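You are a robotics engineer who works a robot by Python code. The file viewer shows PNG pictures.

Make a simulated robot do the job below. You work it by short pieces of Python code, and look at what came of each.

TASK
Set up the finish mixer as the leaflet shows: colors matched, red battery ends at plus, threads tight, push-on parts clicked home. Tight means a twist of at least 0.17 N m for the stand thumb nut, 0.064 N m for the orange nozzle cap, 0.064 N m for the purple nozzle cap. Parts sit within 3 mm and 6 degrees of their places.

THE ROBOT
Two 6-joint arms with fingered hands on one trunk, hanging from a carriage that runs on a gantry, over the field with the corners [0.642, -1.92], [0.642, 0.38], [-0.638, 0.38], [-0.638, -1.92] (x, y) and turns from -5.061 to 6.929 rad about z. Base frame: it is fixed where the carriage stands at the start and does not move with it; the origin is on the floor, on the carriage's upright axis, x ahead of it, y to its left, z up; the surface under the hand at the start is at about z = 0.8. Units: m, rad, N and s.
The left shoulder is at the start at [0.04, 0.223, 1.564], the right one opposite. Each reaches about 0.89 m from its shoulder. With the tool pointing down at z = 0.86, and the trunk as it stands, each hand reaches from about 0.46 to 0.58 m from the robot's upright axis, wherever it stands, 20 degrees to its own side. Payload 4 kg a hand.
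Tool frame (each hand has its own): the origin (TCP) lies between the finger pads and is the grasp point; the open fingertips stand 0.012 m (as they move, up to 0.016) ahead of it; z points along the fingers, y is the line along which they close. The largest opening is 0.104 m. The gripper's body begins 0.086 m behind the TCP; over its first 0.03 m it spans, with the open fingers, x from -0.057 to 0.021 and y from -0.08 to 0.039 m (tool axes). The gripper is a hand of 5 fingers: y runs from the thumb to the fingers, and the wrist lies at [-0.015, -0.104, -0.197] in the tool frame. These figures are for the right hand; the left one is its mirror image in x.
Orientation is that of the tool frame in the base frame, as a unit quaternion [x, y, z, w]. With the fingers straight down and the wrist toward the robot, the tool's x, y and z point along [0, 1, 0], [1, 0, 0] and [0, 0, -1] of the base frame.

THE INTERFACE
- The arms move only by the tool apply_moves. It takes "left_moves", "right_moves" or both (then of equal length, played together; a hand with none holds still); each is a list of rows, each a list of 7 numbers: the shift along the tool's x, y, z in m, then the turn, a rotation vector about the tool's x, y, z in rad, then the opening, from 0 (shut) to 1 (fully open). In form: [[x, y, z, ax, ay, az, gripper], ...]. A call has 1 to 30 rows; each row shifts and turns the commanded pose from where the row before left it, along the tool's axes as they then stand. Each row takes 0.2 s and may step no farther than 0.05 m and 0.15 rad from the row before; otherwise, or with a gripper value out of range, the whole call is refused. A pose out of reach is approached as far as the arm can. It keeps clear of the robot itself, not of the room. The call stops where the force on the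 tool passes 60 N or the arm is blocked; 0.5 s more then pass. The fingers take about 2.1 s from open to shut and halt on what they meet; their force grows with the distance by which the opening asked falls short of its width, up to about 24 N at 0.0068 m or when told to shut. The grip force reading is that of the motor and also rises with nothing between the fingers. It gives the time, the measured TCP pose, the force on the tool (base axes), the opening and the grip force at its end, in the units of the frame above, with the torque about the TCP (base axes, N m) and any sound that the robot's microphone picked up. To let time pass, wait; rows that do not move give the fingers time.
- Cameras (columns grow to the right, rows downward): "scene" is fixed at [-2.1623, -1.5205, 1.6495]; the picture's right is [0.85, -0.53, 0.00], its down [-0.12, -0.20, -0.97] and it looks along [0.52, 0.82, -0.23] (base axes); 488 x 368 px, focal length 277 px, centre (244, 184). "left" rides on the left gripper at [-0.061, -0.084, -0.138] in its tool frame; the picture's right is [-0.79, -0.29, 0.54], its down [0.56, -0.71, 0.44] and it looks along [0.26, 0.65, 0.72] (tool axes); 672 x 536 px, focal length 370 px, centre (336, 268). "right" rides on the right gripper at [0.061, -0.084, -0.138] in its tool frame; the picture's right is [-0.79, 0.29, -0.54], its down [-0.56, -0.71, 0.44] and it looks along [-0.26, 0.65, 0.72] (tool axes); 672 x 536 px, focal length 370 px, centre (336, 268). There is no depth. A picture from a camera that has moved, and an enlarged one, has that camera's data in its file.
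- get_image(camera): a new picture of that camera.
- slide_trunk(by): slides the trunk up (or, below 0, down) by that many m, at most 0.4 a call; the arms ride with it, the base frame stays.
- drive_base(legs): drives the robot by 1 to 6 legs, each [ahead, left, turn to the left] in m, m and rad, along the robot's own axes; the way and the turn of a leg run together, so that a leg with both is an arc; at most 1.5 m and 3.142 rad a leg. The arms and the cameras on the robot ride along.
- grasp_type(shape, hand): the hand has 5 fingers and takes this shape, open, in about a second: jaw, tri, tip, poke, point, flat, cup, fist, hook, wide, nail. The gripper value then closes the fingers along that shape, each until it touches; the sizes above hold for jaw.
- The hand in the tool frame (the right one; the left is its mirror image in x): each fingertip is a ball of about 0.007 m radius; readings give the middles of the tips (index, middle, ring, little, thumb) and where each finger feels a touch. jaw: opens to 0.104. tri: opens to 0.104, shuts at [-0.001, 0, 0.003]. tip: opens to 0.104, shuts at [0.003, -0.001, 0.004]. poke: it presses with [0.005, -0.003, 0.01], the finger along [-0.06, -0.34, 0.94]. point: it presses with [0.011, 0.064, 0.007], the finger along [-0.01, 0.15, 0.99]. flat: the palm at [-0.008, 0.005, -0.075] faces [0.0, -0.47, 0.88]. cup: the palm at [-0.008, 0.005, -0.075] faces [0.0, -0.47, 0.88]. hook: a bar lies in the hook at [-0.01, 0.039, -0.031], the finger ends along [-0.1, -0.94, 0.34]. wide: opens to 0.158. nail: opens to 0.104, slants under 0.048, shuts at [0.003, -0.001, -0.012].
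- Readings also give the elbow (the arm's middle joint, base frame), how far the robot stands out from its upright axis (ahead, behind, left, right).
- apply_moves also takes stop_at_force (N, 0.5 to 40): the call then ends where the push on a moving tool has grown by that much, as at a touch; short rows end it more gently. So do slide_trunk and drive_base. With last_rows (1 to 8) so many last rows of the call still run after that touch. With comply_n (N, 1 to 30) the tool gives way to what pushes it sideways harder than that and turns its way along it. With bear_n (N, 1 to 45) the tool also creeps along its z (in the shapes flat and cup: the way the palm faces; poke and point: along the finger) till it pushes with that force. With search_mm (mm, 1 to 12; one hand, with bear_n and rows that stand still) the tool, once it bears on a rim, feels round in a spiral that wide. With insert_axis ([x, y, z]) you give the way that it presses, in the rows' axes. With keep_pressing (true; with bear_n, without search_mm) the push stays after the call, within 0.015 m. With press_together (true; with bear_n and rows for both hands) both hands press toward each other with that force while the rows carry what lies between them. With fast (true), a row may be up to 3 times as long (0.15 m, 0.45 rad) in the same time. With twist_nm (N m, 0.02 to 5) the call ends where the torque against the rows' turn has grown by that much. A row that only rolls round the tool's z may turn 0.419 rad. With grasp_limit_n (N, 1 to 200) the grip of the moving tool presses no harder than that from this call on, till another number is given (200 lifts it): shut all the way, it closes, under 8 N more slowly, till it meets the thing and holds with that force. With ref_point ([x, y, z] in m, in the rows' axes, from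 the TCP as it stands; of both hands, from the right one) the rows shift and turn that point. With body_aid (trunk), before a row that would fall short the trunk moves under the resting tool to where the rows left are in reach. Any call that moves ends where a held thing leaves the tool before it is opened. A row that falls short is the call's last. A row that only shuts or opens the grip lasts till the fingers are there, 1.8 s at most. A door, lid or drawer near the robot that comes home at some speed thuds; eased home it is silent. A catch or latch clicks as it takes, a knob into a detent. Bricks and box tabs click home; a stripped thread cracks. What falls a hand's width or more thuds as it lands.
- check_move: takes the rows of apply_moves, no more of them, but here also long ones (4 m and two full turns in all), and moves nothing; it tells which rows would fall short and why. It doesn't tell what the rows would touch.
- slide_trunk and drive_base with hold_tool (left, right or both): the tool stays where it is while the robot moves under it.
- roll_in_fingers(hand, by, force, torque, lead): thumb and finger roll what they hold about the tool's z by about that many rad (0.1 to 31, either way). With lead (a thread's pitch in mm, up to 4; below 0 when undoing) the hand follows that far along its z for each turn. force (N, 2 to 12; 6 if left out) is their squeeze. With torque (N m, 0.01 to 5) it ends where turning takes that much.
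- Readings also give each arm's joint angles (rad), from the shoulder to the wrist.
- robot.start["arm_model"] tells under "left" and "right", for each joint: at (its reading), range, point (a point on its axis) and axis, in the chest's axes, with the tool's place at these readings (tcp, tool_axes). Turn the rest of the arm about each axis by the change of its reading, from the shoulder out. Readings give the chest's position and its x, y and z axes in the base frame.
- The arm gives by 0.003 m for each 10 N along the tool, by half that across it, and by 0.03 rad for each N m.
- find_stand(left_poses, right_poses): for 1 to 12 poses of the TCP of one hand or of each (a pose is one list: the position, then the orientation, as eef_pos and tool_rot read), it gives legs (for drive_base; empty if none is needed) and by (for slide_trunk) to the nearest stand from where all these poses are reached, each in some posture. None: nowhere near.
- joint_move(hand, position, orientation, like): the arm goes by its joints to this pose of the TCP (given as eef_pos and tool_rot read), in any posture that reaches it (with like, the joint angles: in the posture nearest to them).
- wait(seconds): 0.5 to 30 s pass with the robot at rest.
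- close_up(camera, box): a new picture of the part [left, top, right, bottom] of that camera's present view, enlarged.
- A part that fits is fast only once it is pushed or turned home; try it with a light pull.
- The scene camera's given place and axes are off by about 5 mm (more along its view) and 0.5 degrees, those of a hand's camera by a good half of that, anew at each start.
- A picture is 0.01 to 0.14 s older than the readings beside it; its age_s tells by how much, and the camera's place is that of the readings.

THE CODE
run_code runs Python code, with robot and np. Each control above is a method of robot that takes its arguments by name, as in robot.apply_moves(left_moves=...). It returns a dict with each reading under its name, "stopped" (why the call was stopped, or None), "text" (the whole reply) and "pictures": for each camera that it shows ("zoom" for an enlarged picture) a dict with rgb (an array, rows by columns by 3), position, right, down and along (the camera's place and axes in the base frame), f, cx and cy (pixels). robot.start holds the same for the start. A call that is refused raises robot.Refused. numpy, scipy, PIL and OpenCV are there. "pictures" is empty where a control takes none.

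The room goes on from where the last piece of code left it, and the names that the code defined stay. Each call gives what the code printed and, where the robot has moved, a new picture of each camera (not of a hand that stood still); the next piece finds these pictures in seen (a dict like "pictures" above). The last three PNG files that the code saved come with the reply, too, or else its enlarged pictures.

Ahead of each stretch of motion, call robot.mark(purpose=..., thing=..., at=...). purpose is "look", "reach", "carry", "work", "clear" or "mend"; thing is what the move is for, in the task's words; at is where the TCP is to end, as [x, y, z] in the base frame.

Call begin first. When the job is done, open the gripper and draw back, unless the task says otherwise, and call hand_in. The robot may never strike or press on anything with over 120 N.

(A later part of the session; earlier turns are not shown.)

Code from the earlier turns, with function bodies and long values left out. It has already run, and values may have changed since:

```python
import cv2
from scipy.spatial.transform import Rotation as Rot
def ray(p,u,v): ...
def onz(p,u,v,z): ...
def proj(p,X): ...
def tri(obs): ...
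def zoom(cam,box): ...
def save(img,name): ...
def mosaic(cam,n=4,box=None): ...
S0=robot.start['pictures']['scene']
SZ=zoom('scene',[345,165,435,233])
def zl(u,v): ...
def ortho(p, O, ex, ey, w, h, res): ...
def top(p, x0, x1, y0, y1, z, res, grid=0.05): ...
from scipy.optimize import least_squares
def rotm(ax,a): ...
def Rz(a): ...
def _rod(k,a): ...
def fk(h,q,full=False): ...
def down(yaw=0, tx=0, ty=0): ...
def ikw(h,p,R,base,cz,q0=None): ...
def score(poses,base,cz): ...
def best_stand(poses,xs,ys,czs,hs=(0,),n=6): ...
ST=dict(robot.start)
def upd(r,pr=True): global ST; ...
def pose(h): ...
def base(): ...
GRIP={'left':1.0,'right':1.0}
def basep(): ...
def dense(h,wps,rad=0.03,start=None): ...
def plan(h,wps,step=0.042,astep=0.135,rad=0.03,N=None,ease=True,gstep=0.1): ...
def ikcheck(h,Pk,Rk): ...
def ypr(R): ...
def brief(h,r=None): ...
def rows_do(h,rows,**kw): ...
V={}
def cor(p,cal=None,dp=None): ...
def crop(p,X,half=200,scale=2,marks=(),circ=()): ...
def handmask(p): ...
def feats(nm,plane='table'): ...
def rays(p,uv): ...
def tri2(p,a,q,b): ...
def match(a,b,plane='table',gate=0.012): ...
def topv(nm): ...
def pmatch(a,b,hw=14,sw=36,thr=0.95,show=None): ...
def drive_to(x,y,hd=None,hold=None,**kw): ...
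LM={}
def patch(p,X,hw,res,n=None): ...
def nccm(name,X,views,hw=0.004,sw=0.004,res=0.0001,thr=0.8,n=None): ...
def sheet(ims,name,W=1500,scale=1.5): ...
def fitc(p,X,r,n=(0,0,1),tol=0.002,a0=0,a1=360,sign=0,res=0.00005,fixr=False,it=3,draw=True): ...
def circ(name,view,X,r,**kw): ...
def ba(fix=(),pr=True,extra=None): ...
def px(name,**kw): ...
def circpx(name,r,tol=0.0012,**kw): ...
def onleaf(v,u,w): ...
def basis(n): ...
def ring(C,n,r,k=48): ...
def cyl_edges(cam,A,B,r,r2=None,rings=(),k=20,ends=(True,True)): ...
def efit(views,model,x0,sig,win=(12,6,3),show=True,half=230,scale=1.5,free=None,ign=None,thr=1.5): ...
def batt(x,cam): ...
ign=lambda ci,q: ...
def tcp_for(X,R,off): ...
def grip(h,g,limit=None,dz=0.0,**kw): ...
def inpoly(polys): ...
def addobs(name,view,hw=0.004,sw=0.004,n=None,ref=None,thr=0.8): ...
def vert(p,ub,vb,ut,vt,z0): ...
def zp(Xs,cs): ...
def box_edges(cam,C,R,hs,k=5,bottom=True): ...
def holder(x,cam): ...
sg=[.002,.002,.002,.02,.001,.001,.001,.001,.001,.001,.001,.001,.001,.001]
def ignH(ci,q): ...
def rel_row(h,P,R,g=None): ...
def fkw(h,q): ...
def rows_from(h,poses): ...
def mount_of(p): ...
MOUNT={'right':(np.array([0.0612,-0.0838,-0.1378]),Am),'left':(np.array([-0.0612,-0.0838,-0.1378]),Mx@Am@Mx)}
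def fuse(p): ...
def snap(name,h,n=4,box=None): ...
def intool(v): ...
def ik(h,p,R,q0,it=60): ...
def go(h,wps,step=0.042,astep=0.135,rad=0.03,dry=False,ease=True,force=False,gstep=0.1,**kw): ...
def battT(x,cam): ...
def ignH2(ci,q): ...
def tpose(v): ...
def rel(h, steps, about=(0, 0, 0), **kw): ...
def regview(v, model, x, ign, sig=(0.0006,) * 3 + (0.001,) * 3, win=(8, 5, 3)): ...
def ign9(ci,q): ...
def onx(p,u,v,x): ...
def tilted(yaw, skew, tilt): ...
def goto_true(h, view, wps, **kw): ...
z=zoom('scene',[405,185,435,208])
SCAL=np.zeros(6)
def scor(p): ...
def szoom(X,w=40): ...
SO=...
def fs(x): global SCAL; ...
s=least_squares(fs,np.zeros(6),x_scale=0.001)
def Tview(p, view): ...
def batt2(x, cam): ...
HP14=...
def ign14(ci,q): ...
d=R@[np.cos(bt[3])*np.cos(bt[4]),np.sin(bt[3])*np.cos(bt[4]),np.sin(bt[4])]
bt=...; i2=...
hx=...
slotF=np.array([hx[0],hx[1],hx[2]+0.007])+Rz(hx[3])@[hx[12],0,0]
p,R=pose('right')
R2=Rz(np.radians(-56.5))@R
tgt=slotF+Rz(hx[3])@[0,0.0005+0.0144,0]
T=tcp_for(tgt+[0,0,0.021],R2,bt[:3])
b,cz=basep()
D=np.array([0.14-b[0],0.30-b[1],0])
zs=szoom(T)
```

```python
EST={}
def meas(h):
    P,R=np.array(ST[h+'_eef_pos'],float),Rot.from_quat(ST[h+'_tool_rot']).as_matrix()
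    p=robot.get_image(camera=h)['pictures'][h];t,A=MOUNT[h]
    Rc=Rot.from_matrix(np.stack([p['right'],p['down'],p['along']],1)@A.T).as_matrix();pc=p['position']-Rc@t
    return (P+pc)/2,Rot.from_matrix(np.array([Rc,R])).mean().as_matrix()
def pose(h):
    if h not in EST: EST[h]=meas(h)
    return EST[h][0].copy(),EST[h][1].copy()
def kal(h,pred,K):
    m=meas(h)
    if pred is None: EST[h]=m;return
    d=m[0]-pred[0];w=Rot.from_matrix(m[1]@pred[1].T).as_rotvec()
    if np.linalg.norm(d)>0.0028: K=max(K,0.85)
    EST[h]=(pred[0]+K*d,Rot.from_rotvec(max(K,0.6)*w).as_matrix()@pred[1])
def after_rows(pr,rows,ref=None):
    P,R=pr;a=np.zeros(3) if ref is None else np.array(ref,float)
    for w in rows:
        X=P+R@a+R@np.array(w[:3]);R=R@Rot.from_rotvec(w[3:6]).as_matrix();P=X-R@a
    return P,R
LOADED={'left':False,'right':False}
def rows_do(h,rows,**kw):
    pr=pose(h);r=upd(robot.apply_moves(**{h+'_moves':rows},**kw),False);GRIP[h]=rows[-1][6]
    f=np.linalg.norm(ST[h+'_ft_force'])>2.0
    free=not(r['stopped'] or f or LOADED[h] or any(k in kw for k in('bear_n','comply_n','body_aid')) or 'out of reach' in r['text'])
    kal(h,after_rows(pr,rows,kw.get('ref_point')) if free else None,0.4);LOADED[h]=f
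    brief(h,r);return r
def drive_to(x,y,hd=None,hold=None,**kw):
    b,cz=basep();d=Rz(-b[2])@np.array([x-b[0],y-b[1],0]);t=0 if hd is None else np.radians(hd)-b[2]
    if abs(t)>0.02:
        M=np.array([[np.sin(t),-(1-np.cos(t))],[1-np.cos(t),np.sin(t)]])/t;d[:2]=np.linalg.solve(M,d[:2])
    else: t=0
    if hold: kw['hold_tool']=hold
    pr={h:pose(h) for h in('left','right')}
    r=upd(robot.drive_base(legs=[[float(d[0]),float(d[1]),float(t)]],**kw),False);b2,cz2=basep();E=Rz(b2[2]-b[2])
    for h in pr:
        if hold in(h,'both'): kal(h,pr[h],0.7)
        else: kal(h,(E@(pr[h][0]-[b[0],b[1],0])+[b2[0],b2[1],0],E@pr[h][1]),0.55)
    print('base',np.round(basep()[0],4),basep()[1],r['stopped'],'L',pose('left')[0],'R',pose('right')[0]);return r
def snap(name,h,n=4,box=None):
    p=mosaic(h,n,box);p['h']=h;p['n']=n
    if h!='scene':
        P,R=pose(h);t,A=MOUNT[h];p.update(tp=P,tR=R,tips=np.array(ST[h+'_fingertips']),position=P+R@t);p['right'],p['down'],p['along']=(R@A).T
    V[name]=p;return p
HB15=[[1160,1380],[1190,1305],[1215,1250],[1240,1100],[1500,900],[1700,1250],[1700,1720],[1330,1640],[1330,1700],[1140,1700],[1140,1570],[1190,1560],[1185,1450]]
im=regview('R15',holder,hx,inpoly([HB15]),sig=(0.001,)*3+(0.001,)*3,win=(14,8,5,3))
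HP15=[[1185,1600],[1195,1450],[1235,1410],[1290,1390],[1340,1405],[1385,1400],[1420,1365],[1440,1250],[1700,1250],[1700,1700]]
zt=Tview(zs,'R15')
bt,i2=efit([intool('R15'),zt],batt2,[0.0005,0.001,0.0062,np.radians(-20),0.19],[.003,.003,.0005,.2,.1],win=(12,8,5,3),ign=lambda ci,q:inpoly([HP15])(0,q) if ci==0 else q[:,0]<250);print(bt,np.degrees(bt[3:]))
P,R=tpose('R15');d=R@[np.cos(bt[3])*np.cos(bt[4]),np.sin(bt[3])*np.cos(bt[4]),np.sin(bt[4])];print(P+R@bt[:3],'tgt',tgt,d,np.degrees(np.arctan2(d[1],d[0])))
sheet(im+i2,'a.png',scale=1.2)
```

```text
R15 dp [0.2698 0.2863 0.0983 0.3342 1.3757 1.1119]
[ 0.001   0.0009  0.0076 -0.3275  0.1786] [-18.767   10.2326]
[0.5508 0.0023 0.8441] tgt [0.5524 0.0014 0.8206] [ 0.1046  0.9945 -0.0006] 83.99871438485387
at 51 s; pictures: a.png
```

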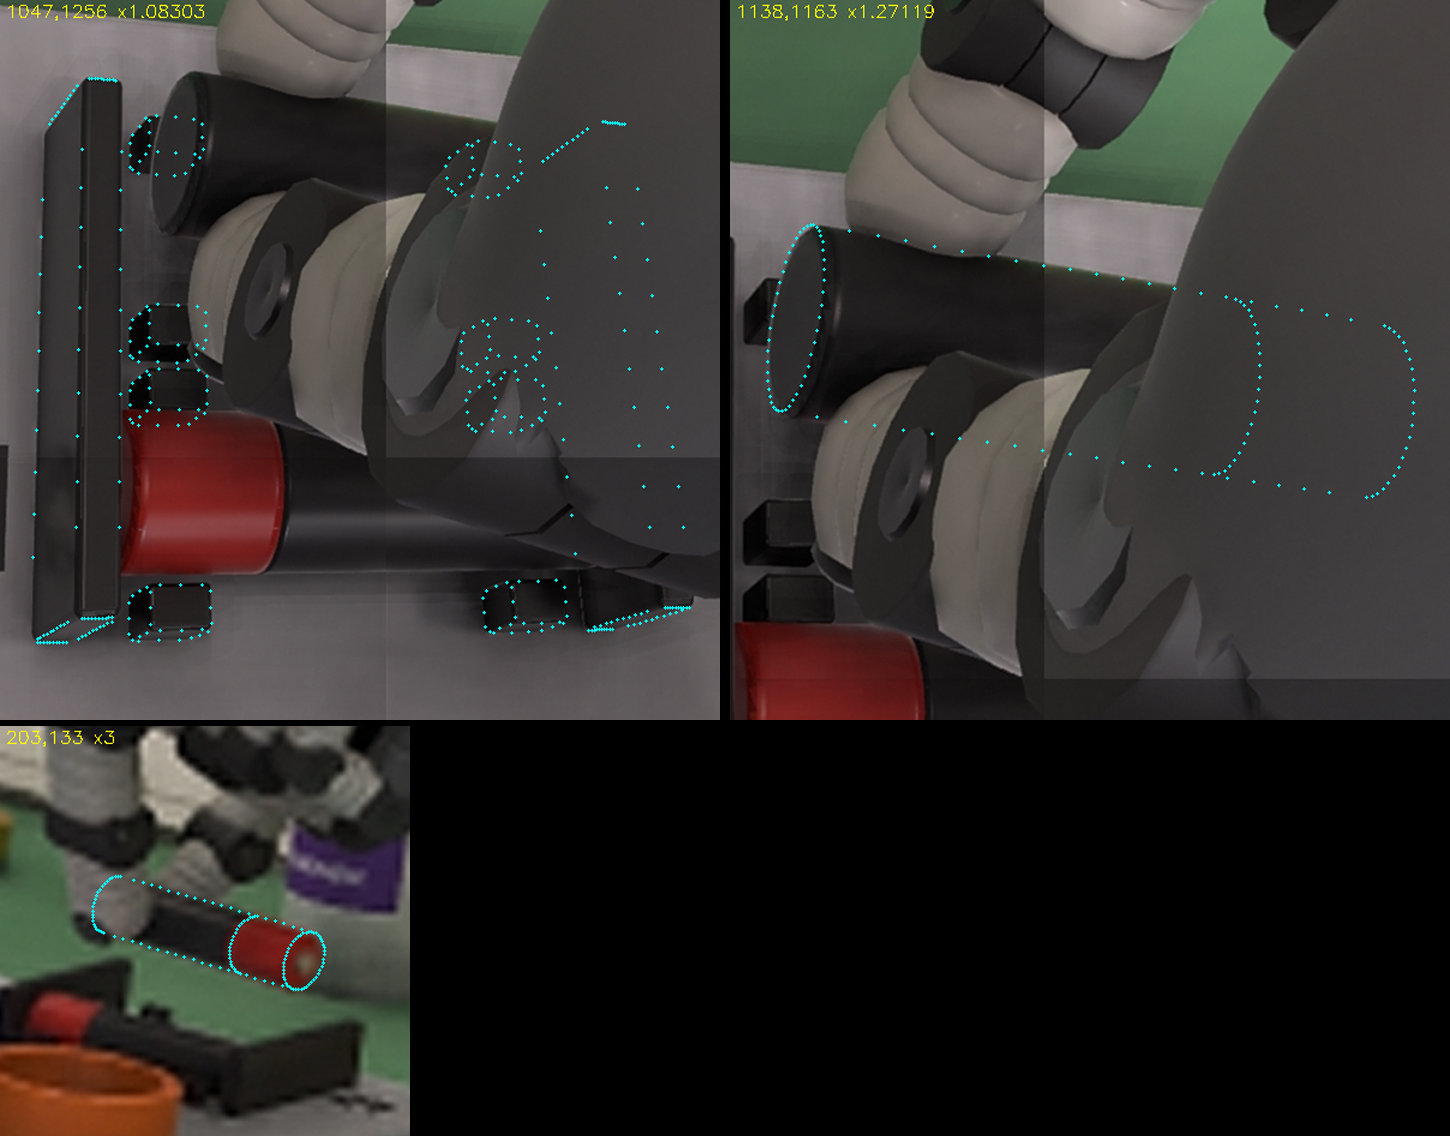

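```python
robot.mark(purpose='carry',thing='second battery',at=[0.551,-0.001,0.83])
r=rel('right',[([0.0014,-0.001,-0.005],4),([0.0014,-0.001,-0.025],4)],about=bt[:3],step=0.004,rad=0.001,ease=False,stop_at_force=3)
snap('R16','right');zs=szoom(pose('right')[0],25)
save(cv2.resize(V['R16']['rgb'][1000:1800,800:1700],None,fx=1.5,fy=1.5),'a.png')
save(cv2.resize(zs['rgb'],None,fx=2,fy=2,interpolation=cv2.INTER_CUBIC),'b.png')
```

```text
right t 53.2 pos [ 0.5522 -0.0008  0.8326] ypr [-20.4   2.8   9.7] F [-0.5, -0.3, 0.9] T [0.01, -0.01, 0.0] gap 0.0084 gf 14.1
  STOPPED: stopped in row 7 (right hand): the force on the tool changed by as much as was asked; the commanded pose now lies on the row's line, as far along as the tool got
  | right_touch: [[0.0048, 0.0076, 0.0046], -, -, -, [0.0004, -0.0068, 0.0049]]
  | right joints allow a turn about the tool's z of: [1.92, -2.443]
  | stopped in row 7 (right hand): the force on the tool changed by as much as was asked; the commanded pose now lies on the row's line, as far along as the tool got
at 53 s; pictures: scene, right, a.png, b.png
```

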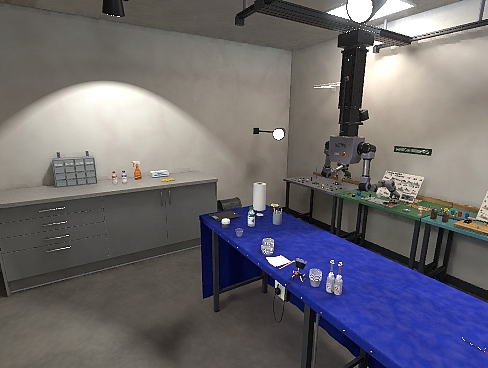

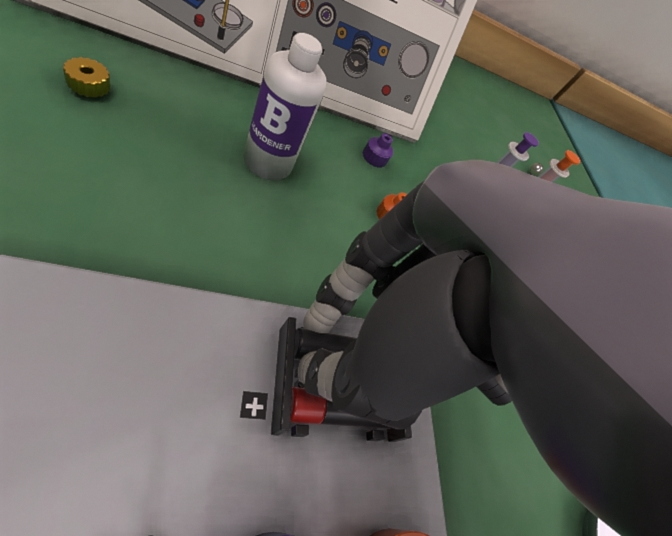

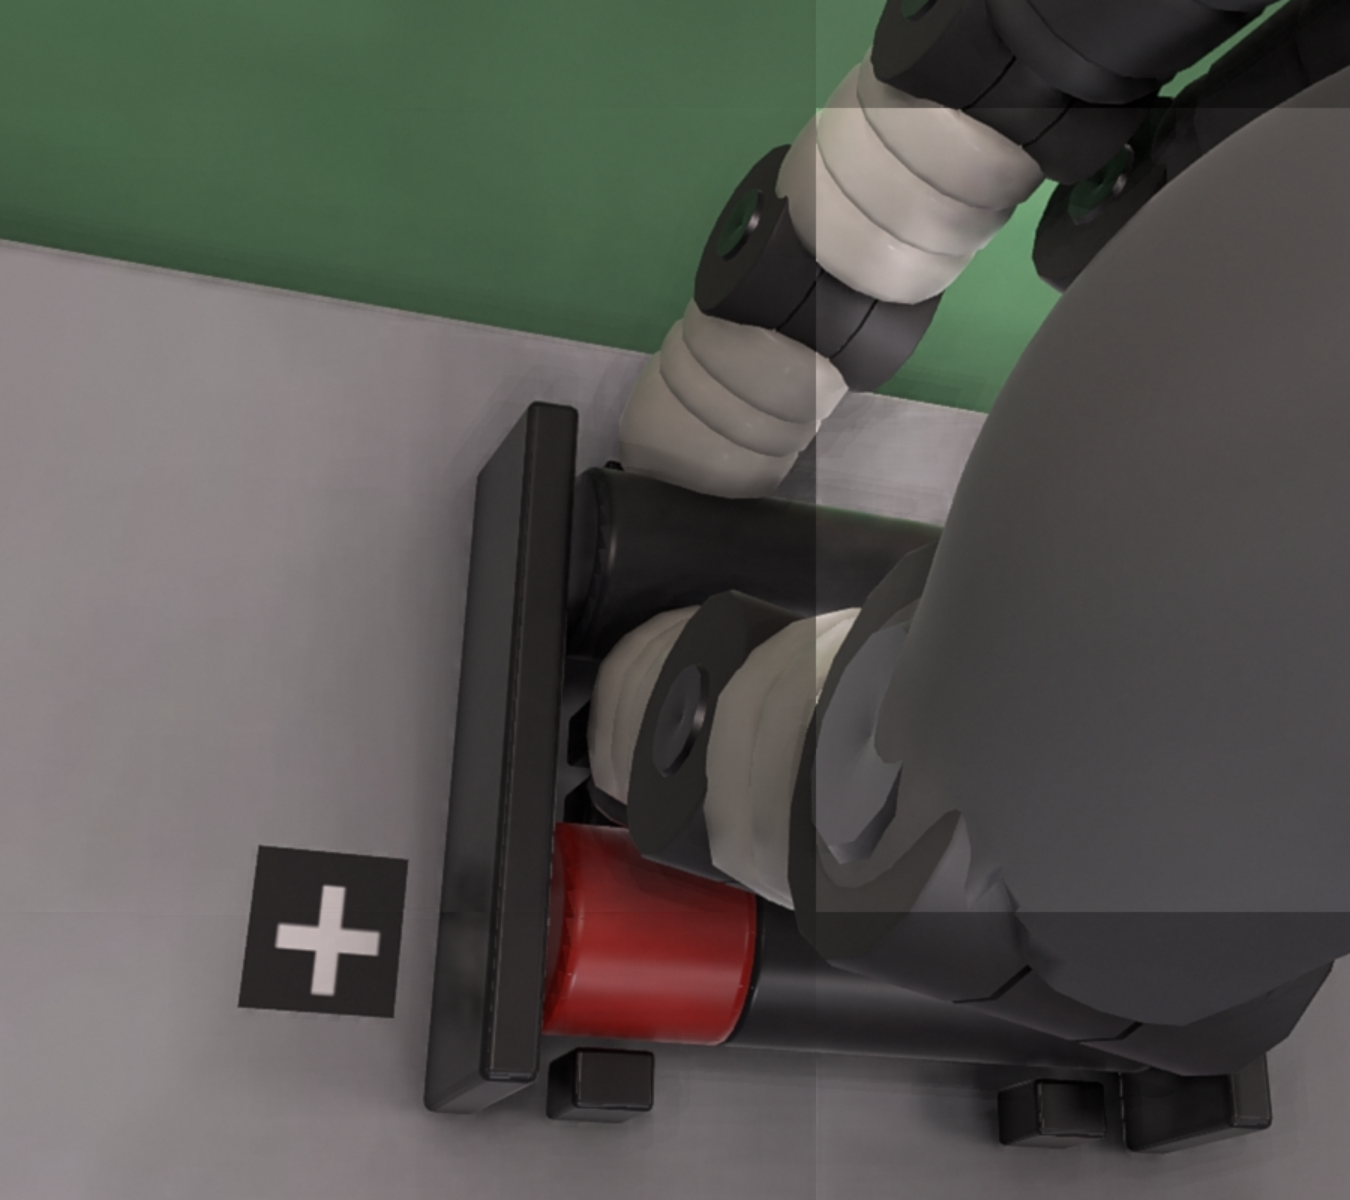

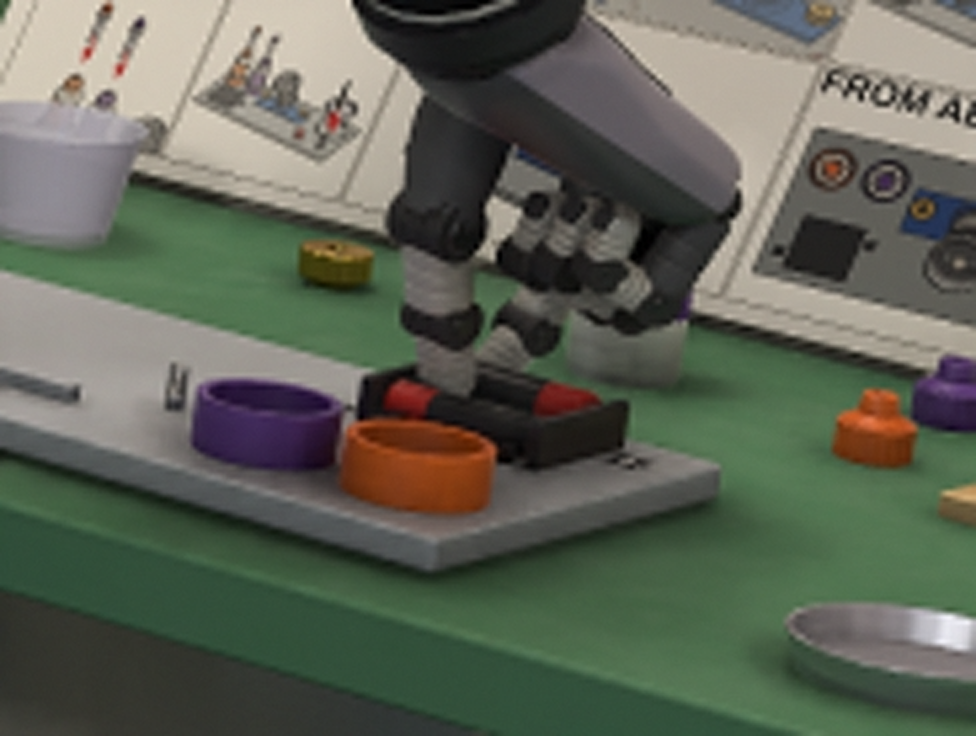

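```python
robot.mark(purpose='clear',thing='second battery',at=[0.56,-0.03,0.89])
rel('right',[([0.001,0,0],0,0.15)],gstep=0.05,ease=False)
p,R=pose('right')
go('right',[(p+[0,0,0.03],R,0.17),([0.56,-0.03,0.89],down(5),0.25)],rad=0.02,step=0.03)
snap('R17','right')
save(top(cor(V['R17']),0.46,0.60,-0.09,0.07,0.821,0.00015,0.01),'a.png')
```

```text
right t 54.5 pos [ 0.5525 -0.0012  0.8327] ypr [-20.4   2.7   9.7] F [-0.1, 0.8, 0.2] T [0.01, 0.01, 0.02] gap 0.0147 gf 0.0
  | right joints allow a turn about the tool's z of: [1.92, -2.443]
right t 56.3 pos [ 0.5601 -0.0301  0.8904] ypr [ 5.1  0.1 -0.2] F [-0.5, 0.2, 0.3] T [-0.02, 0.0, -0.01] gap 0.0247 gf 0.1
  | right joints allow a turn about the tool's z of: [2.269, -1.745]
at 56 s; pictures: scene, right, a.png
```

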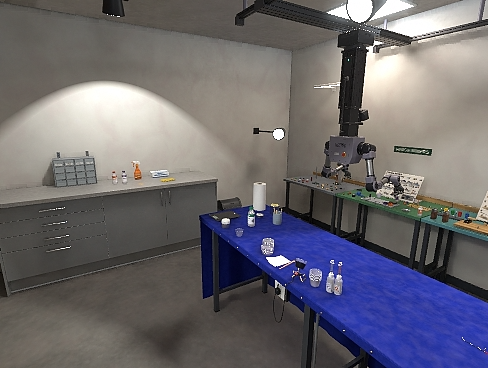

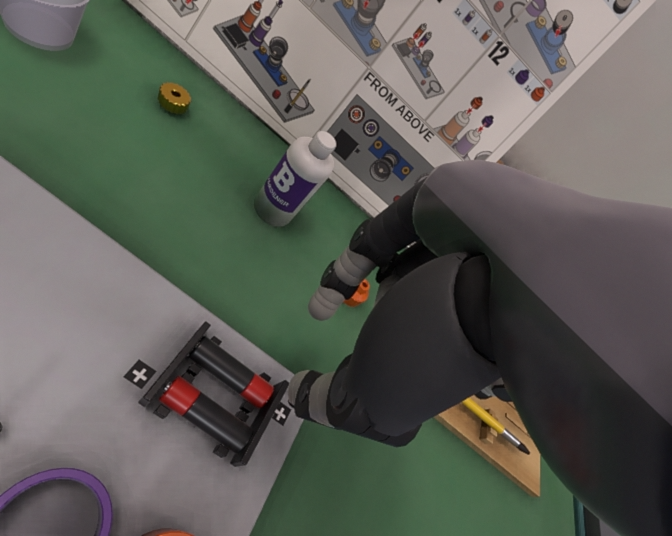

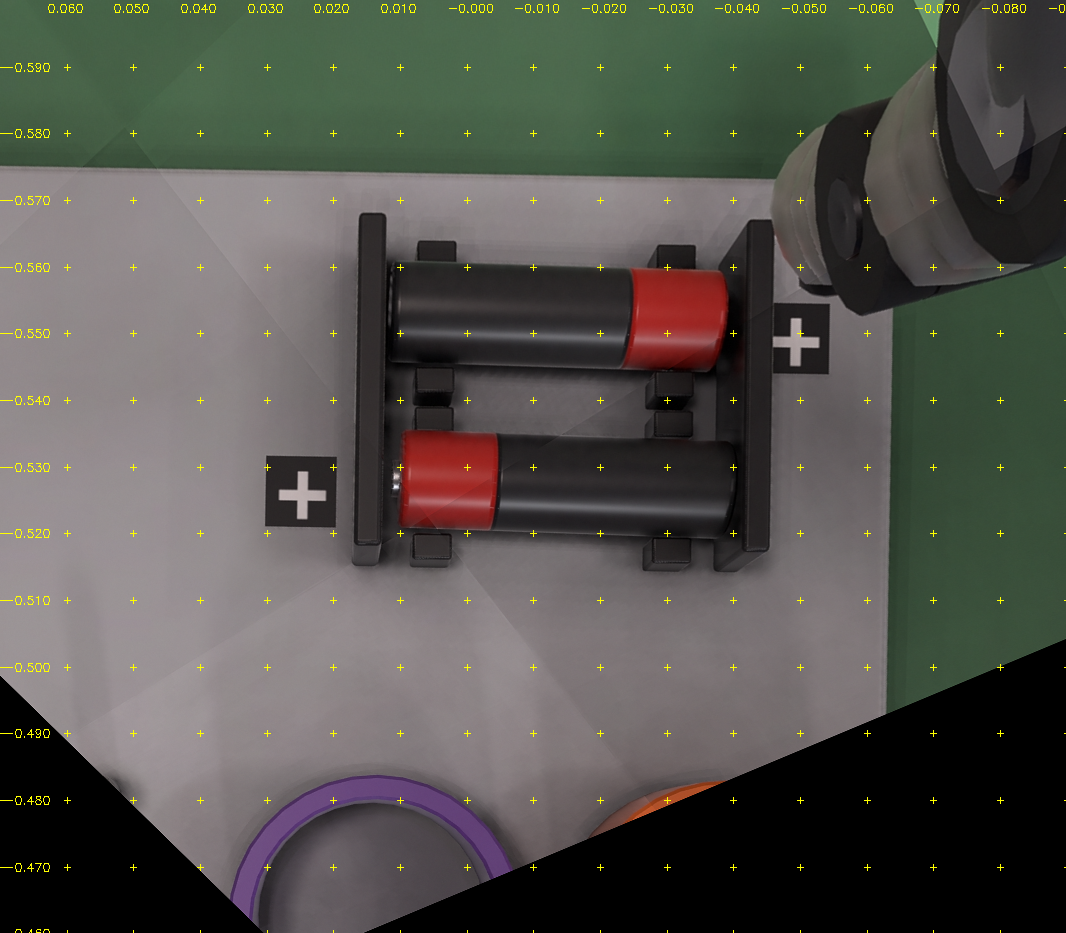

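```python
im=regview('R17',holder,hx,None,sig=(0.001,)*3+(0.001,)*3,win=(10,5,3))
out=[]
for x0 in([0.5271,-0.0138,0.8206,np.radians(89),0.0488,0.0069,0],[0.5522,-0.013,0.8206,np.radians(-91),0.0488,0.0069,0]):
    b,i2=efit(['R17'],batt,x0,[.0003,.002,.003,.005,.0001,.0001,.05],win=(8,5,3));print(b,np.degrees(b[[3,6]]));out+=i2
sheet(out,'a.png',scale=1.0)
snap('L5','left')
def rawcrop(v,X,half,scale=1.0): return crop(cor(V[v]),X,half,scale)
sheet([rawcrop('L1',[0.72,0.505,0.81],330,0.9),rawcrop('L3',[0.72,0.505,0.81],270,1.1),rawcrop('L5',[0.72,0.505,0.81],300,1.0),rawcrop('L0',[0.72,0.505,0.81],150,2)],'b.png',scale=1.1)
zs=szoom([0.72,0.505,0.81],20);save(cv2.resize(zs['rgb'],None,fx=1.5,fy=1.5,interpolation=cv2.INTER_CUBIC),'c.png')
```

```text
R17 dp [-0.2221  0.0891 -0.2604 -1.5537  2.2719  0.1176]
[ 0.5277 -0.0148  0.8176  1.5388  0.0487  0.0072  0.008 ] [88.1646  0.4585]
[ 0.552  -0.0125  0.8209 -1.6039  0.0488  0.0071  0.0049] [-91.8963   0.2828]
at 56 s; pictures: a.png, b.png, c.png
```

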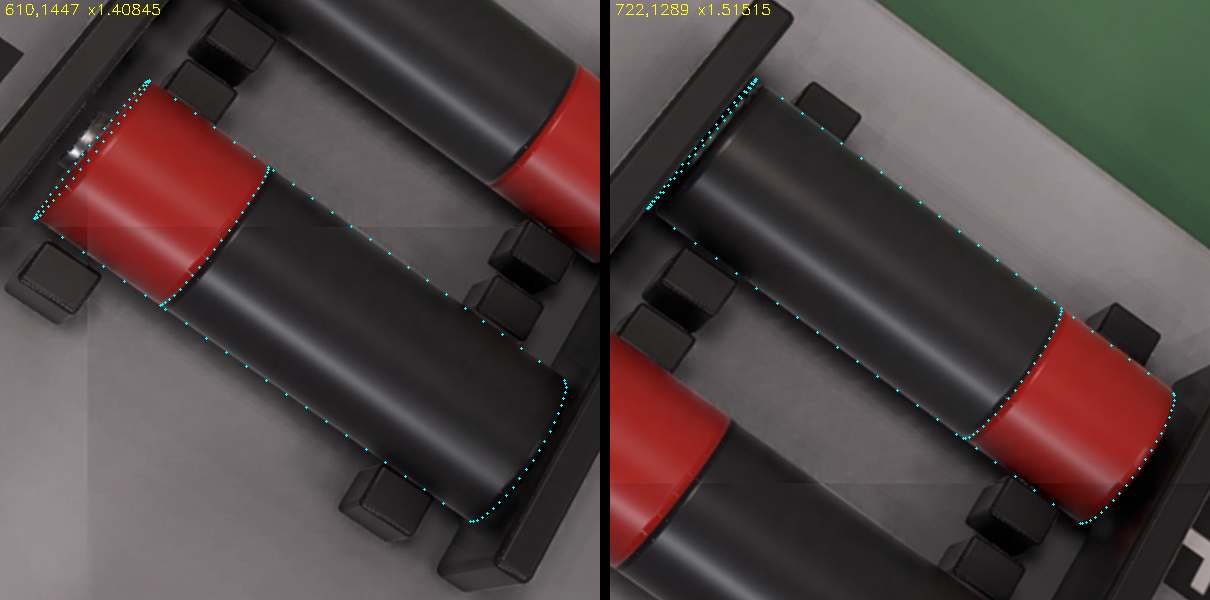

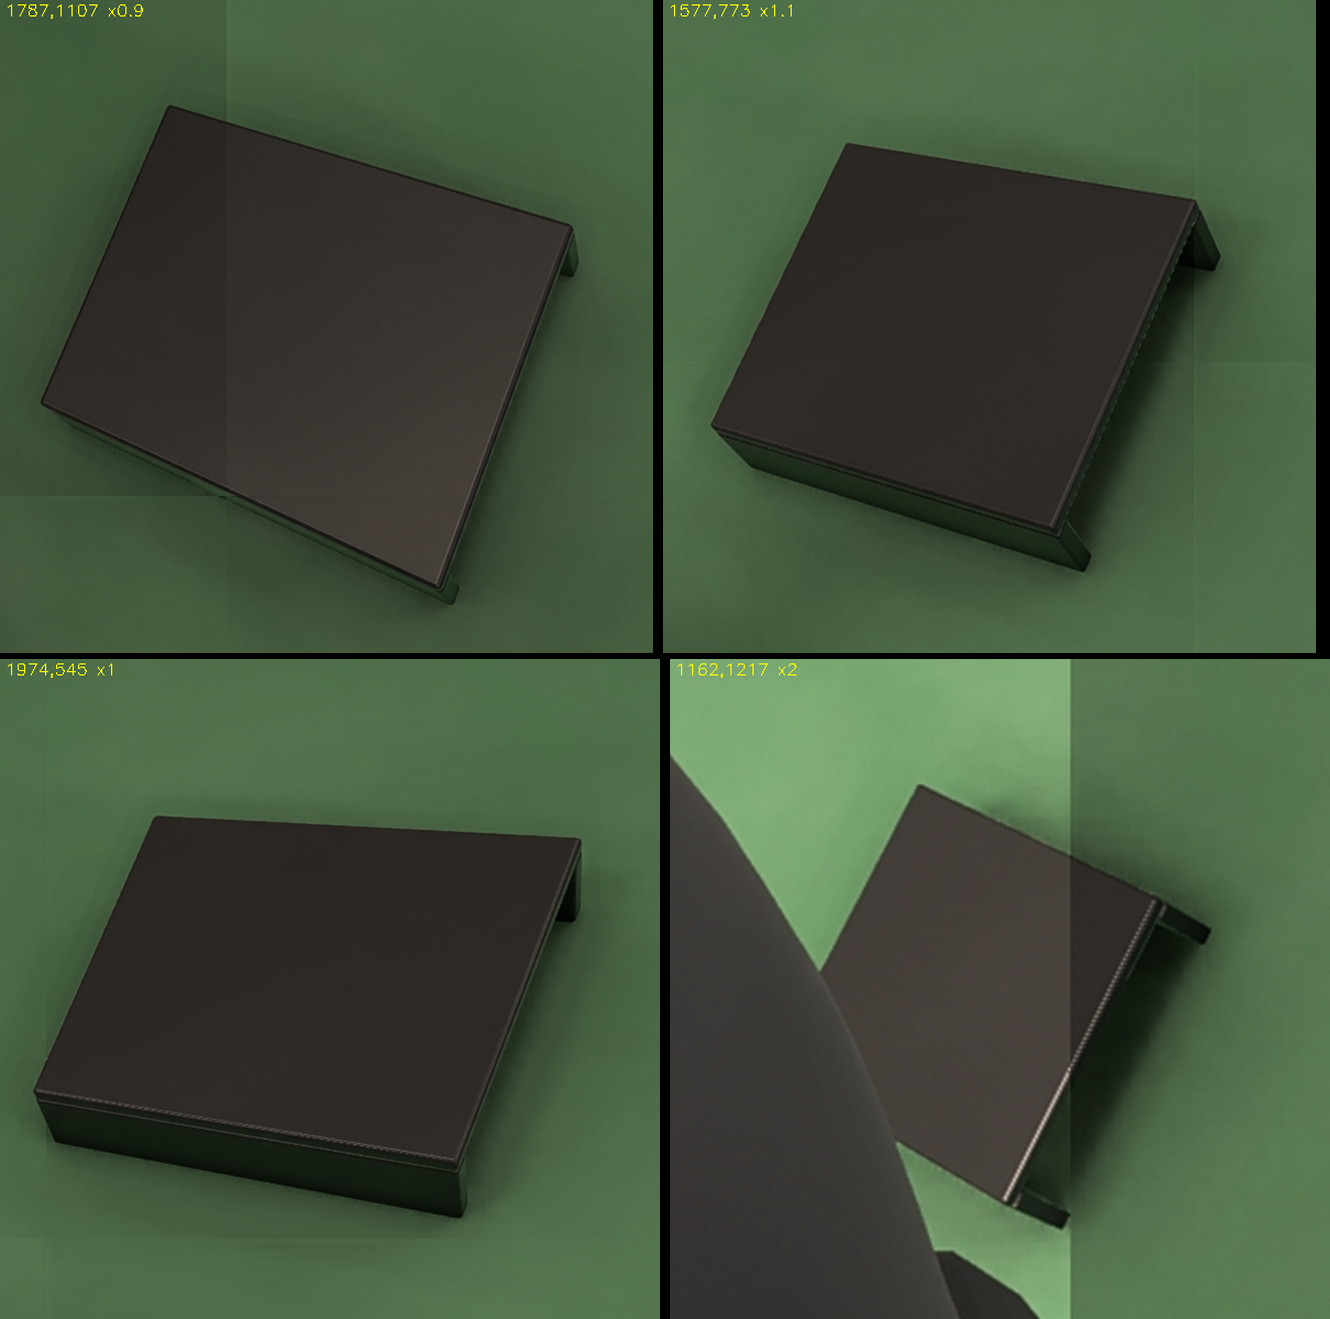

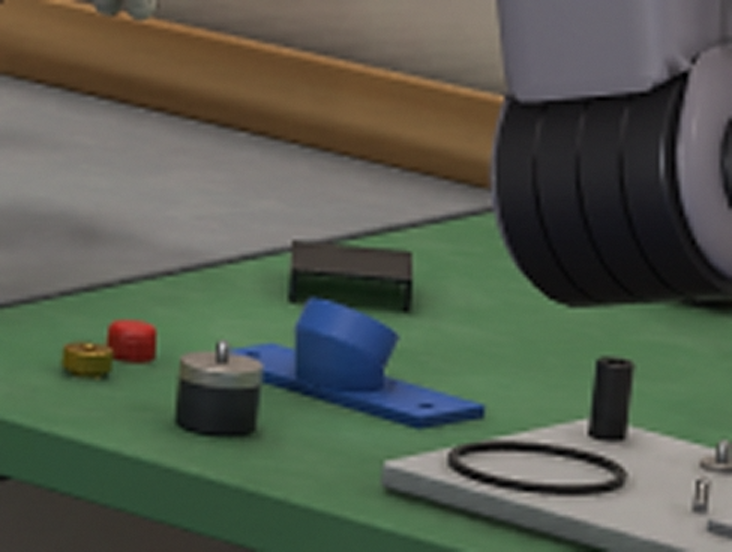

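```python
def lid(x,cam):
    cx,cy,z0,th,hl,hw,H,t=x;R=Rz(th);C=np.array([cx,cy,z0])   # local x: along the skirts
    P,T=box_edges(cam,C+[0,0,H/2],R,[hl,hw,H/2],k=14)
    l=(P-C)@R;keep=~((np.abs(l[:,2])<1e-6)&(np.abs(np.abs(l[:,0])-hl)<1e-6))
    return P[keep],T[keep]
c1=cor(V['L1']);cs=[onz(c1,1787+u/0.99,1107+v/0.99,0.818) for u,v in((169,105),(572,226),(440,587),(41,403))];print(np.array(cs))
C=np.mean(cs,0);d=cs[1]-cs[0]+cs[2]-cs[3];th=np.arctan2(d[1],d[0]);print(C,np.degrees(th),np.linalg.norm(d)/2,np.linalg.norm(cs[1]-cs[2]))
lx,il=efit(['L1','L3','L5','L0'],lid,[C[0],C[1],0.8,th,0.030,0.0275,0.018,0.003],[.003,.003,.002,.05,.002,.002,.002,.001],win=(14,8,5,3),ign=lambda ci,q:(q[:,0]<1275) if ci==3 else np.zeros(len(q),bool));print(lx*1e3,np.degrees(lx[3]))
sheet(il,'a.png',scale=1.1)
b,cz=basep()
for rp in([0.42,-0.2,0.98],[0.45,-0.18,0.99],[0.48,-0.15,1.0],[0.45,-0.12,0.99],[0.5,-0.2,1.0]):
  for yaw in(60,80):
    q=np.array(ST['right_joint angles']);p0,R0_=pose('right')
    rows,Pk,Rk=plan('right',[([b[0]+rp[0],b[1]+rp[1],rp[2]],down(yaw))]);e,mar,sv,q=ikcheck('right',Pk,Rk);print(rp,yaw,round(e,4),round(mar,2),round(sv,3),q.round(2))
```

```text
[[0.7614 0.5046 0.818 ]
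 [0.714  0.4693 0.818 ]
 [0.6811 0.5132 0.818 ]
 [0.7284 0.5488 0.818 ]]
[0.7212 0.509  0.818 ] -143.19365578555585 0.05915887921975845 0.05486478361948413
[  721.9934   509.3073   799.3343 -2502.1351    29.9375    27.6881    17.9911     3.    ] -143.36178198316
[0.42, -0.2, 0.98] 60 0.0 0.22 0.085 [ 0.07  0.12  0.    2.16  0.68 -1.79 -0.73]
[0.42, -0.2, 0.98] 80 0.0 0.08 0.092 [ 0.16  0.16  0.    2.07  0.87 -1.93 -0.96]
[0.45, -0.18, 0.99] 60 0.0 0.17 0.093 [ 0.18  0.01  0.    2.08  0.58 -1.84 -0.77]
[0.45, -0.18, 0.99] 80 0.0 0.03 0.097 [ 0.26  0.06  0.    1.98  0.77 -1.98 -0.99]
[0.48, -0.15, 1.0] 60 0.0 0.14 0.1 [ 0.28 -0.11  0.    1.98  0.46 -1.86 -0.81]
[0.48, -0.15, 1.0] 80 0.0 0.01 0.102 [ 0.36 -0.05  0.    1.87  0.65 -2.   -1.03]
[0.45, -0.12, 0.99] 60 0.0 -0.13 0.095 [ 0.19 -0.25  0.    2.04  0.31 -1.88 -0.89]
[0.45, -0.12, 0.99] 80 0.006 0.0 0.097 [ 0.28 -0.18  0.    1.95  0.51 -2.01 -1.08]
[0.5, -0.2, 1.0] 60 0.0 0.2 0.103 [ 0.32  0.09  0.    1.91  0.65 -1.81 -0.76]
[0.5, -0.2, 1.0] 80 0.0 0.06 0.104 [ 0.41  0.12  0.    1.79  0.82 -1.95 -1.02]
at 56 s; pictures: a.png
```

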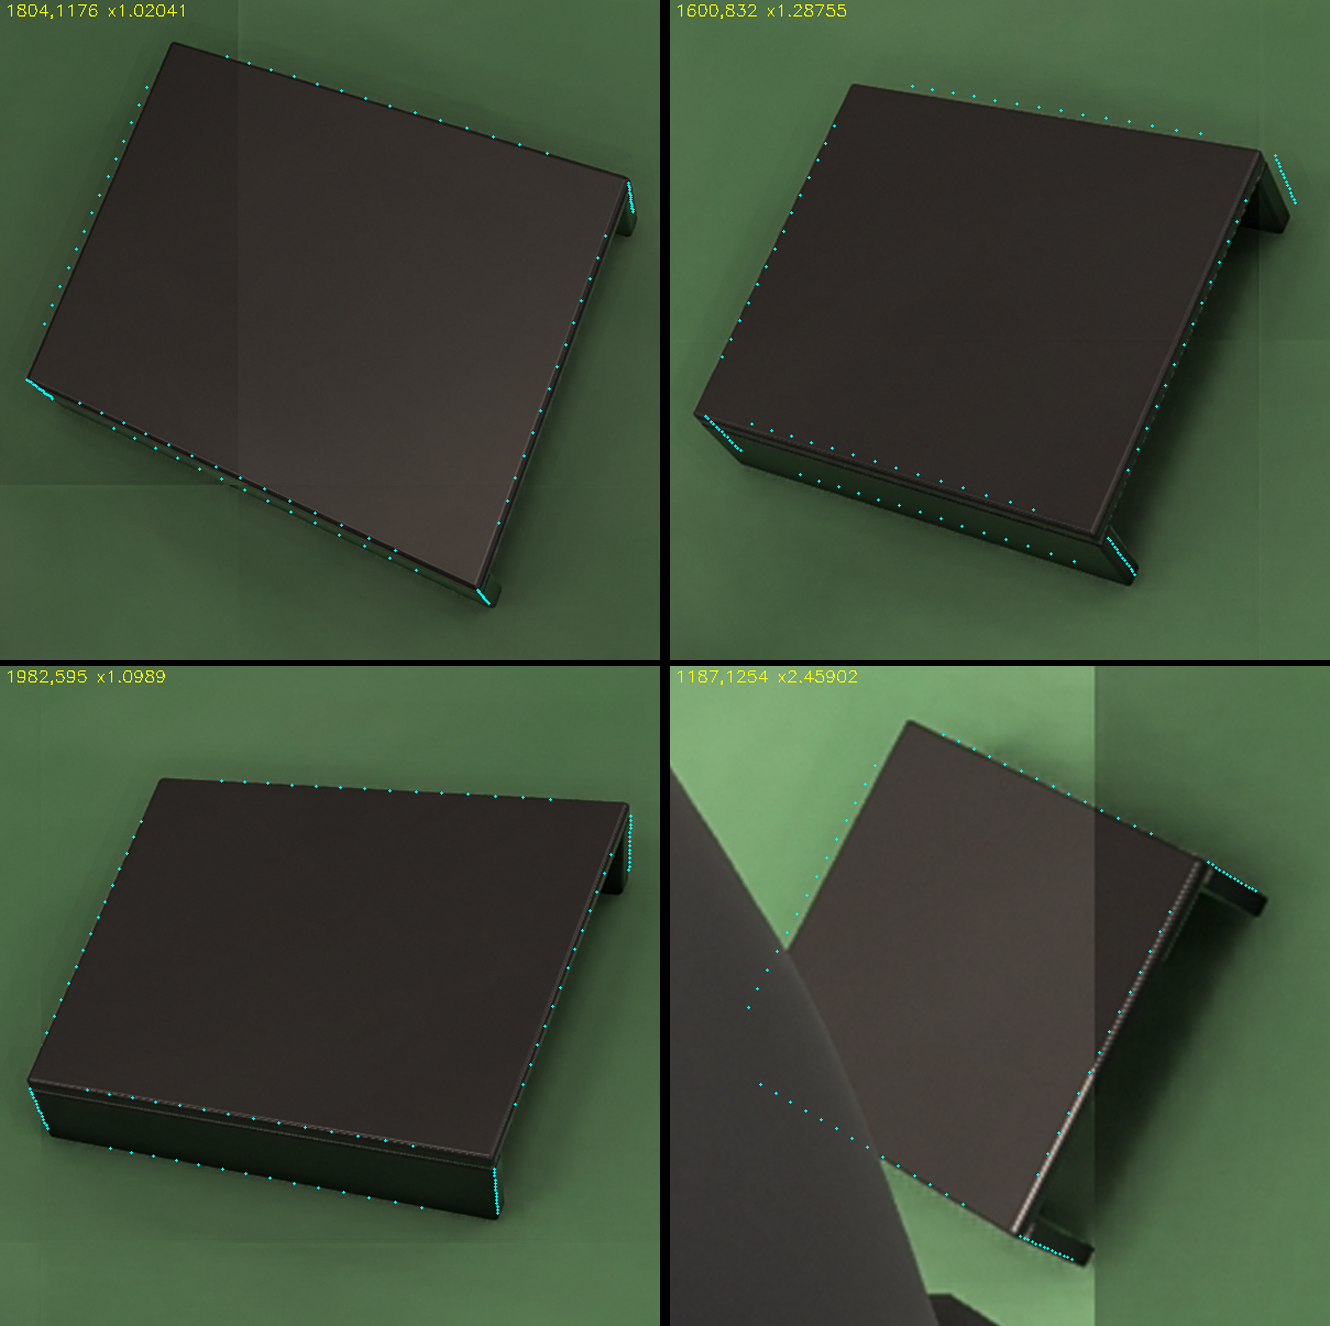

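```python
def go2(wl,wr,step=0.042,astep=0.135,rad=0.03,dry=False,**kw):
    n=max(len(plan('left',wl,step,astep,rad)[0]),len(plan('right',wr,step,astep,rad)[0]));rows={}
    for h,w in(('left',wl),('right',wr)):
        rows[h],Pk,Rk=plan(h,w,step,astep,rad,N=n);e,mar,sv,q=ikcheck(h,Pk,Rk)
        if dry or e>2e-3 or mar<0.03: print(h,'rows',n,'ik err %.4f margin %.2f sv %.3f'%(e,mar,sv),q.round(2))
    c=robot.check_move(left_moves=rows['left'][:30],right_moves=rows['right'][:30]);s=[c.get(h+' hand would fall short') for h in rows]
    if any(s):
        print(s)
        if not dry: raise RuntimeError('out of reach')
    if dry: return
    for k in range(0,n,30):
        pr={h:pose(h) for h in rows};r=upd(robot.apply_moves(left_moves=rows['left'][k:k+30],right_moves=rows['right'][k:k+30],**kw),False)
        for h in rows:
            GRIP[h]=rows[h][k:k+30][-1][6];f=np.linalg.norm(ST[h+'_ft_force'])>2
            kal(h,None if(r['stopped'] or f or LOADED[h]) else after_rows(pr[h],rows[h][k:k+30]),0.4);LOADED[h]=f
        brief('left');brief('right',r)
        if r['stopped']: break
    return r
def shape(h,s):
    r=upd(robot.grasp_type(shape=s,hand=h),False);GRIP[h]=1.0;print(h,s,ST[h+'_finger_gap'],ST[h+'_fingertips']);return r
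b,cz=basep()
wl=[([0.722,0.509,0.865],down(-53.3),0.75)];wr=[([b[0]+0.45,b[1]-0.22,0.985],down(65),0.25)]
go2(wl,wr,dry=True)
print(score([('left',[0.722,0.509,0.815],down(-53.3))],b,cz))
robot.mark(purpose='reach',thing='battery lid',at=[0.722,0.509,0.865])
shape('left','tri')
go2(wl,wr)
snap('L6','left');snap('R18','right');print(ST['left_fingertips'])
```

```text
left rows 9 ik err 0.0000 margin 0.46 sv 0.113 [ 0.45  0.05  0.    1.26  0.58 -1.33 -0.98]
right rows 9 ik err 0.0000 margin 0.22 sv 0.096 [ 0.17  0.21  0.    2.04  0.81 -1.79 -0.78]
[np.float64(0.09090507473517627)]
left tri 0.1037 [[-0.0115, 0.0583, 0.003], [0.0101, 0.0595, 0.0036], [0.0259, -0.007, -0.0519], [0.0423, -0.0108, -0.055], [0.0004, -0.0592, 0.0016]]
left t 59.5 pos [0.7218 0.5088 0.8655] ypr [-53.2   0.1   0. ] F [-0.7, -0.7, -0.3] T [-0.01, -0.06, 0.03] gap 0.0788 gf 0.0
right t 59.5 pos [0.59   0.0782 0.9849] ypr [65.1 -0.  -0. ] F [-0.4, -0.4, -0.3] T [0.0, 0.01, -0.02] gap 0.0247 gf 0.1
  | left joints allow a turn about the tool's z of: [0.873, -1.047]
  | right joints allow a turn about the tool's z of: [0.873, -0.349]
[[-0.0097, 0.0484, 0.0041], [0.01, 0.0467, 0.0044], [0.0251, -0.0067, -0.056], [0.0413, -0.0102, -0.0621], [0.0009, -0.0477, 0.003]]
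at 59 s; pictures: scene, right, left, 520_zoom.png, 521_zoom.png, 522_zoom.png
```

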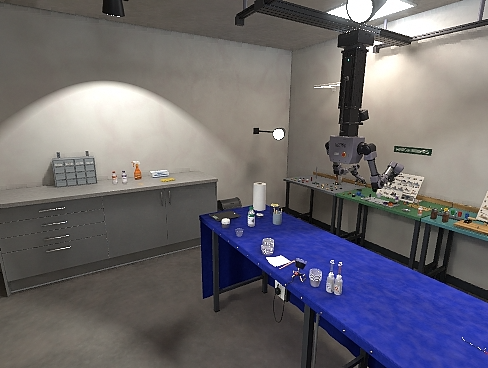

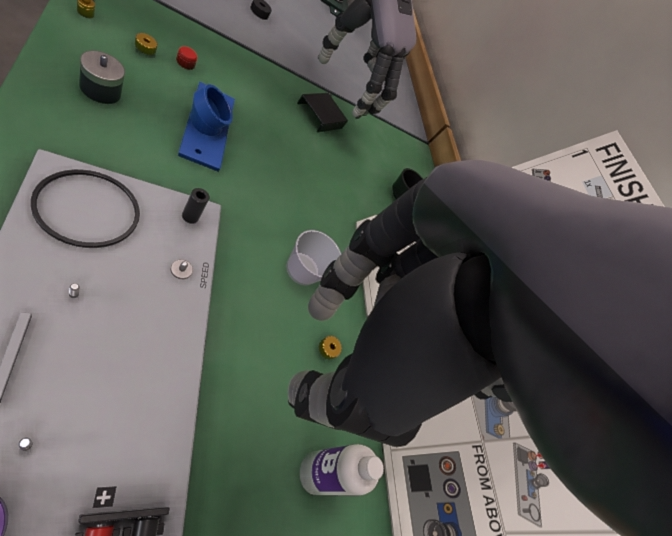

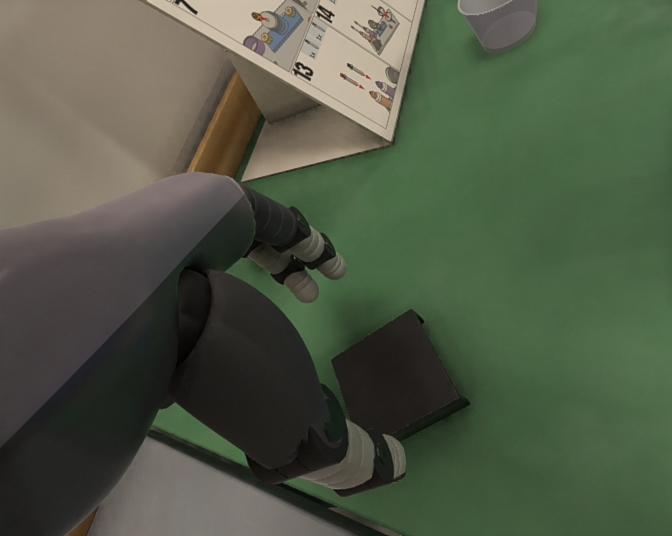

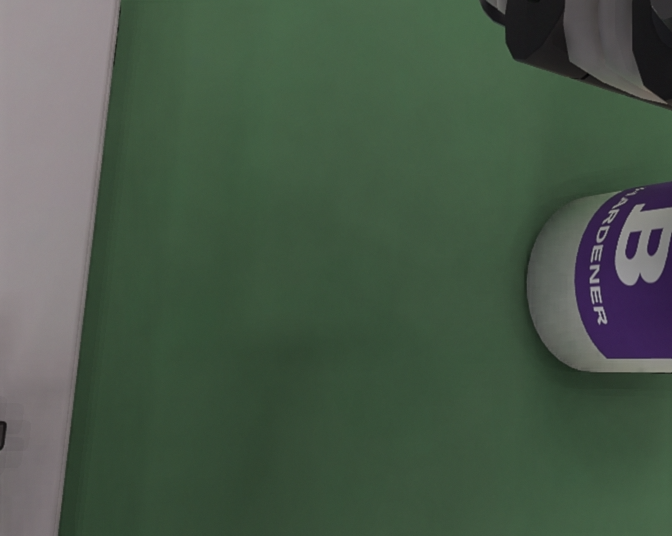

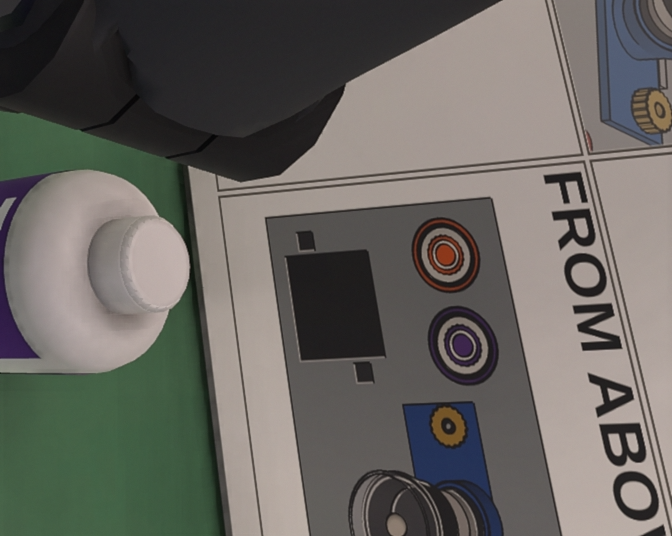

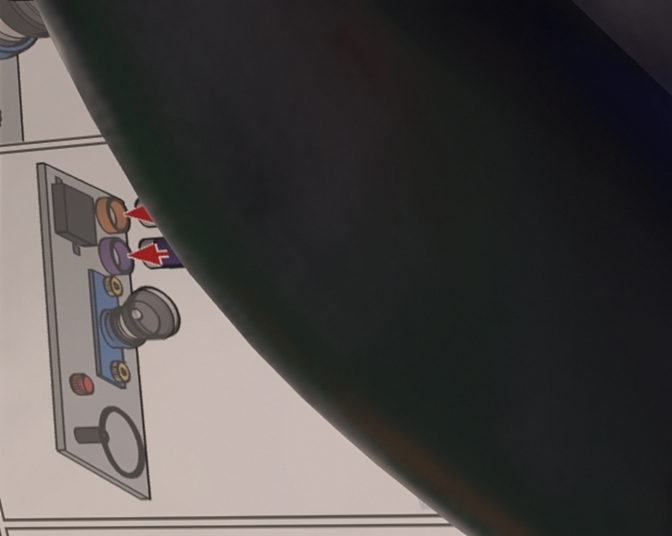

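```python
for a,b in [('L0','L6'),('L2','L6'),('R0','R18'),('R11','R18'),('L0','R18'),('R0','R17'),('R11','R17'),('R5','R15'),('R0','R15')]: print(a,b,match(a,b,'leaf'))
ims=[]
ims.append(addobs('plusL','R18',hw=0.005,sw=0.003));ims.append(addobs('plusL','R17',hw=0.005,sw=0.003));ims.append(addobs('plusL','R15',hw=0.005,sw=0.003))
ims.append(circ('nut2','R18',LM['nut2'],0.0033,tol=0.001));ims.append(circ('nut2','R17',LM['nut2'],0.0033,tol=0.001));ims.append(circ('nut2','R15',LM['nut2'],0.0033,tol=0.001))
ims.append(nccm('speed',onz(cor(V['L0']),2411,1220,0.8137),['L0','R18'],hw=0.012,sw=0.004,res=0.0002))
ims.append(circpx('bhold',0.0045,tol=0.001,L0=(2231,1357),R18=(200.5*4,195*4)))
ims.append(circpx('washer',0.009,tol=0.001,L0=(2469,1282),R18=(182*4,269*4)))
ims.append(circpx('sthole1',0.0035,tol=0.001,L0=(1936,1575),R18=(198.5*4,152*4)))
ims.append(circpx('motor',0.0175,tol=0.0015,L0=(1995,2033),R18=(102.5*4,67*4)))
sheet(ims,'a.png',scale=1.2)
save(V['R18']['rgb'][0:1250,0:1500],'b.png')
```

```text
L0 L6 306
L2 L6 165
R0 R18 0
R11 R18 0
L0 R18 0
R0 R17 561
R11 R17 552
R5 R15 92
R0 R15 105
plusL [('R18', 1.0, np.float64(1.1), np.float64(-1.2))]
plusL [('R17', 1.0, np.float64(0.0), np.float64(-0.1))]
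plusL [('R15', 1.0, np.float64(0.1), np.float64(-0.1))]
nut2 R18 [0.7079 0.1397 0.8122] r 0.00327 inl 0.93
nut2 R17 [0.7065 0.1403 0.8122] r 0.00328 inl 0.85
nut2 R15 [0.7071 0.1406 0.8122] r 0.00333 inl 0.93
speed [('R18', 0.98, np.float64(0.8), np.float64(-1.2))]
bhold L0 [0.554  0.2506 0.8484] r 0.00471 inl 0.92
bhold R18 [0.5552 0.2508 0.8484] r 0.00472 inl 0.93
washer L0 [0.5531 0.1923 0.8145] r 0.00883 inl 1.00
washer R18 [0.5543 0.1926 0.8145] r 0.00884 inl 1.00
sthole1 L0 [0.554  0.3442 0.8033] r 0.00373 inl 0.90
sthole1 R18 [0.5552 0.3453 0.8033] r 0.00349 inl 0.97
motor L0 [0.4543 0.3842 0.828 ] r 0.01758 inl 0.82
motor R18 [0.4547 0.3863 0.828 ] r 0.01779 inl 0.79
at 59 s; pictures: a.png, b.png
```

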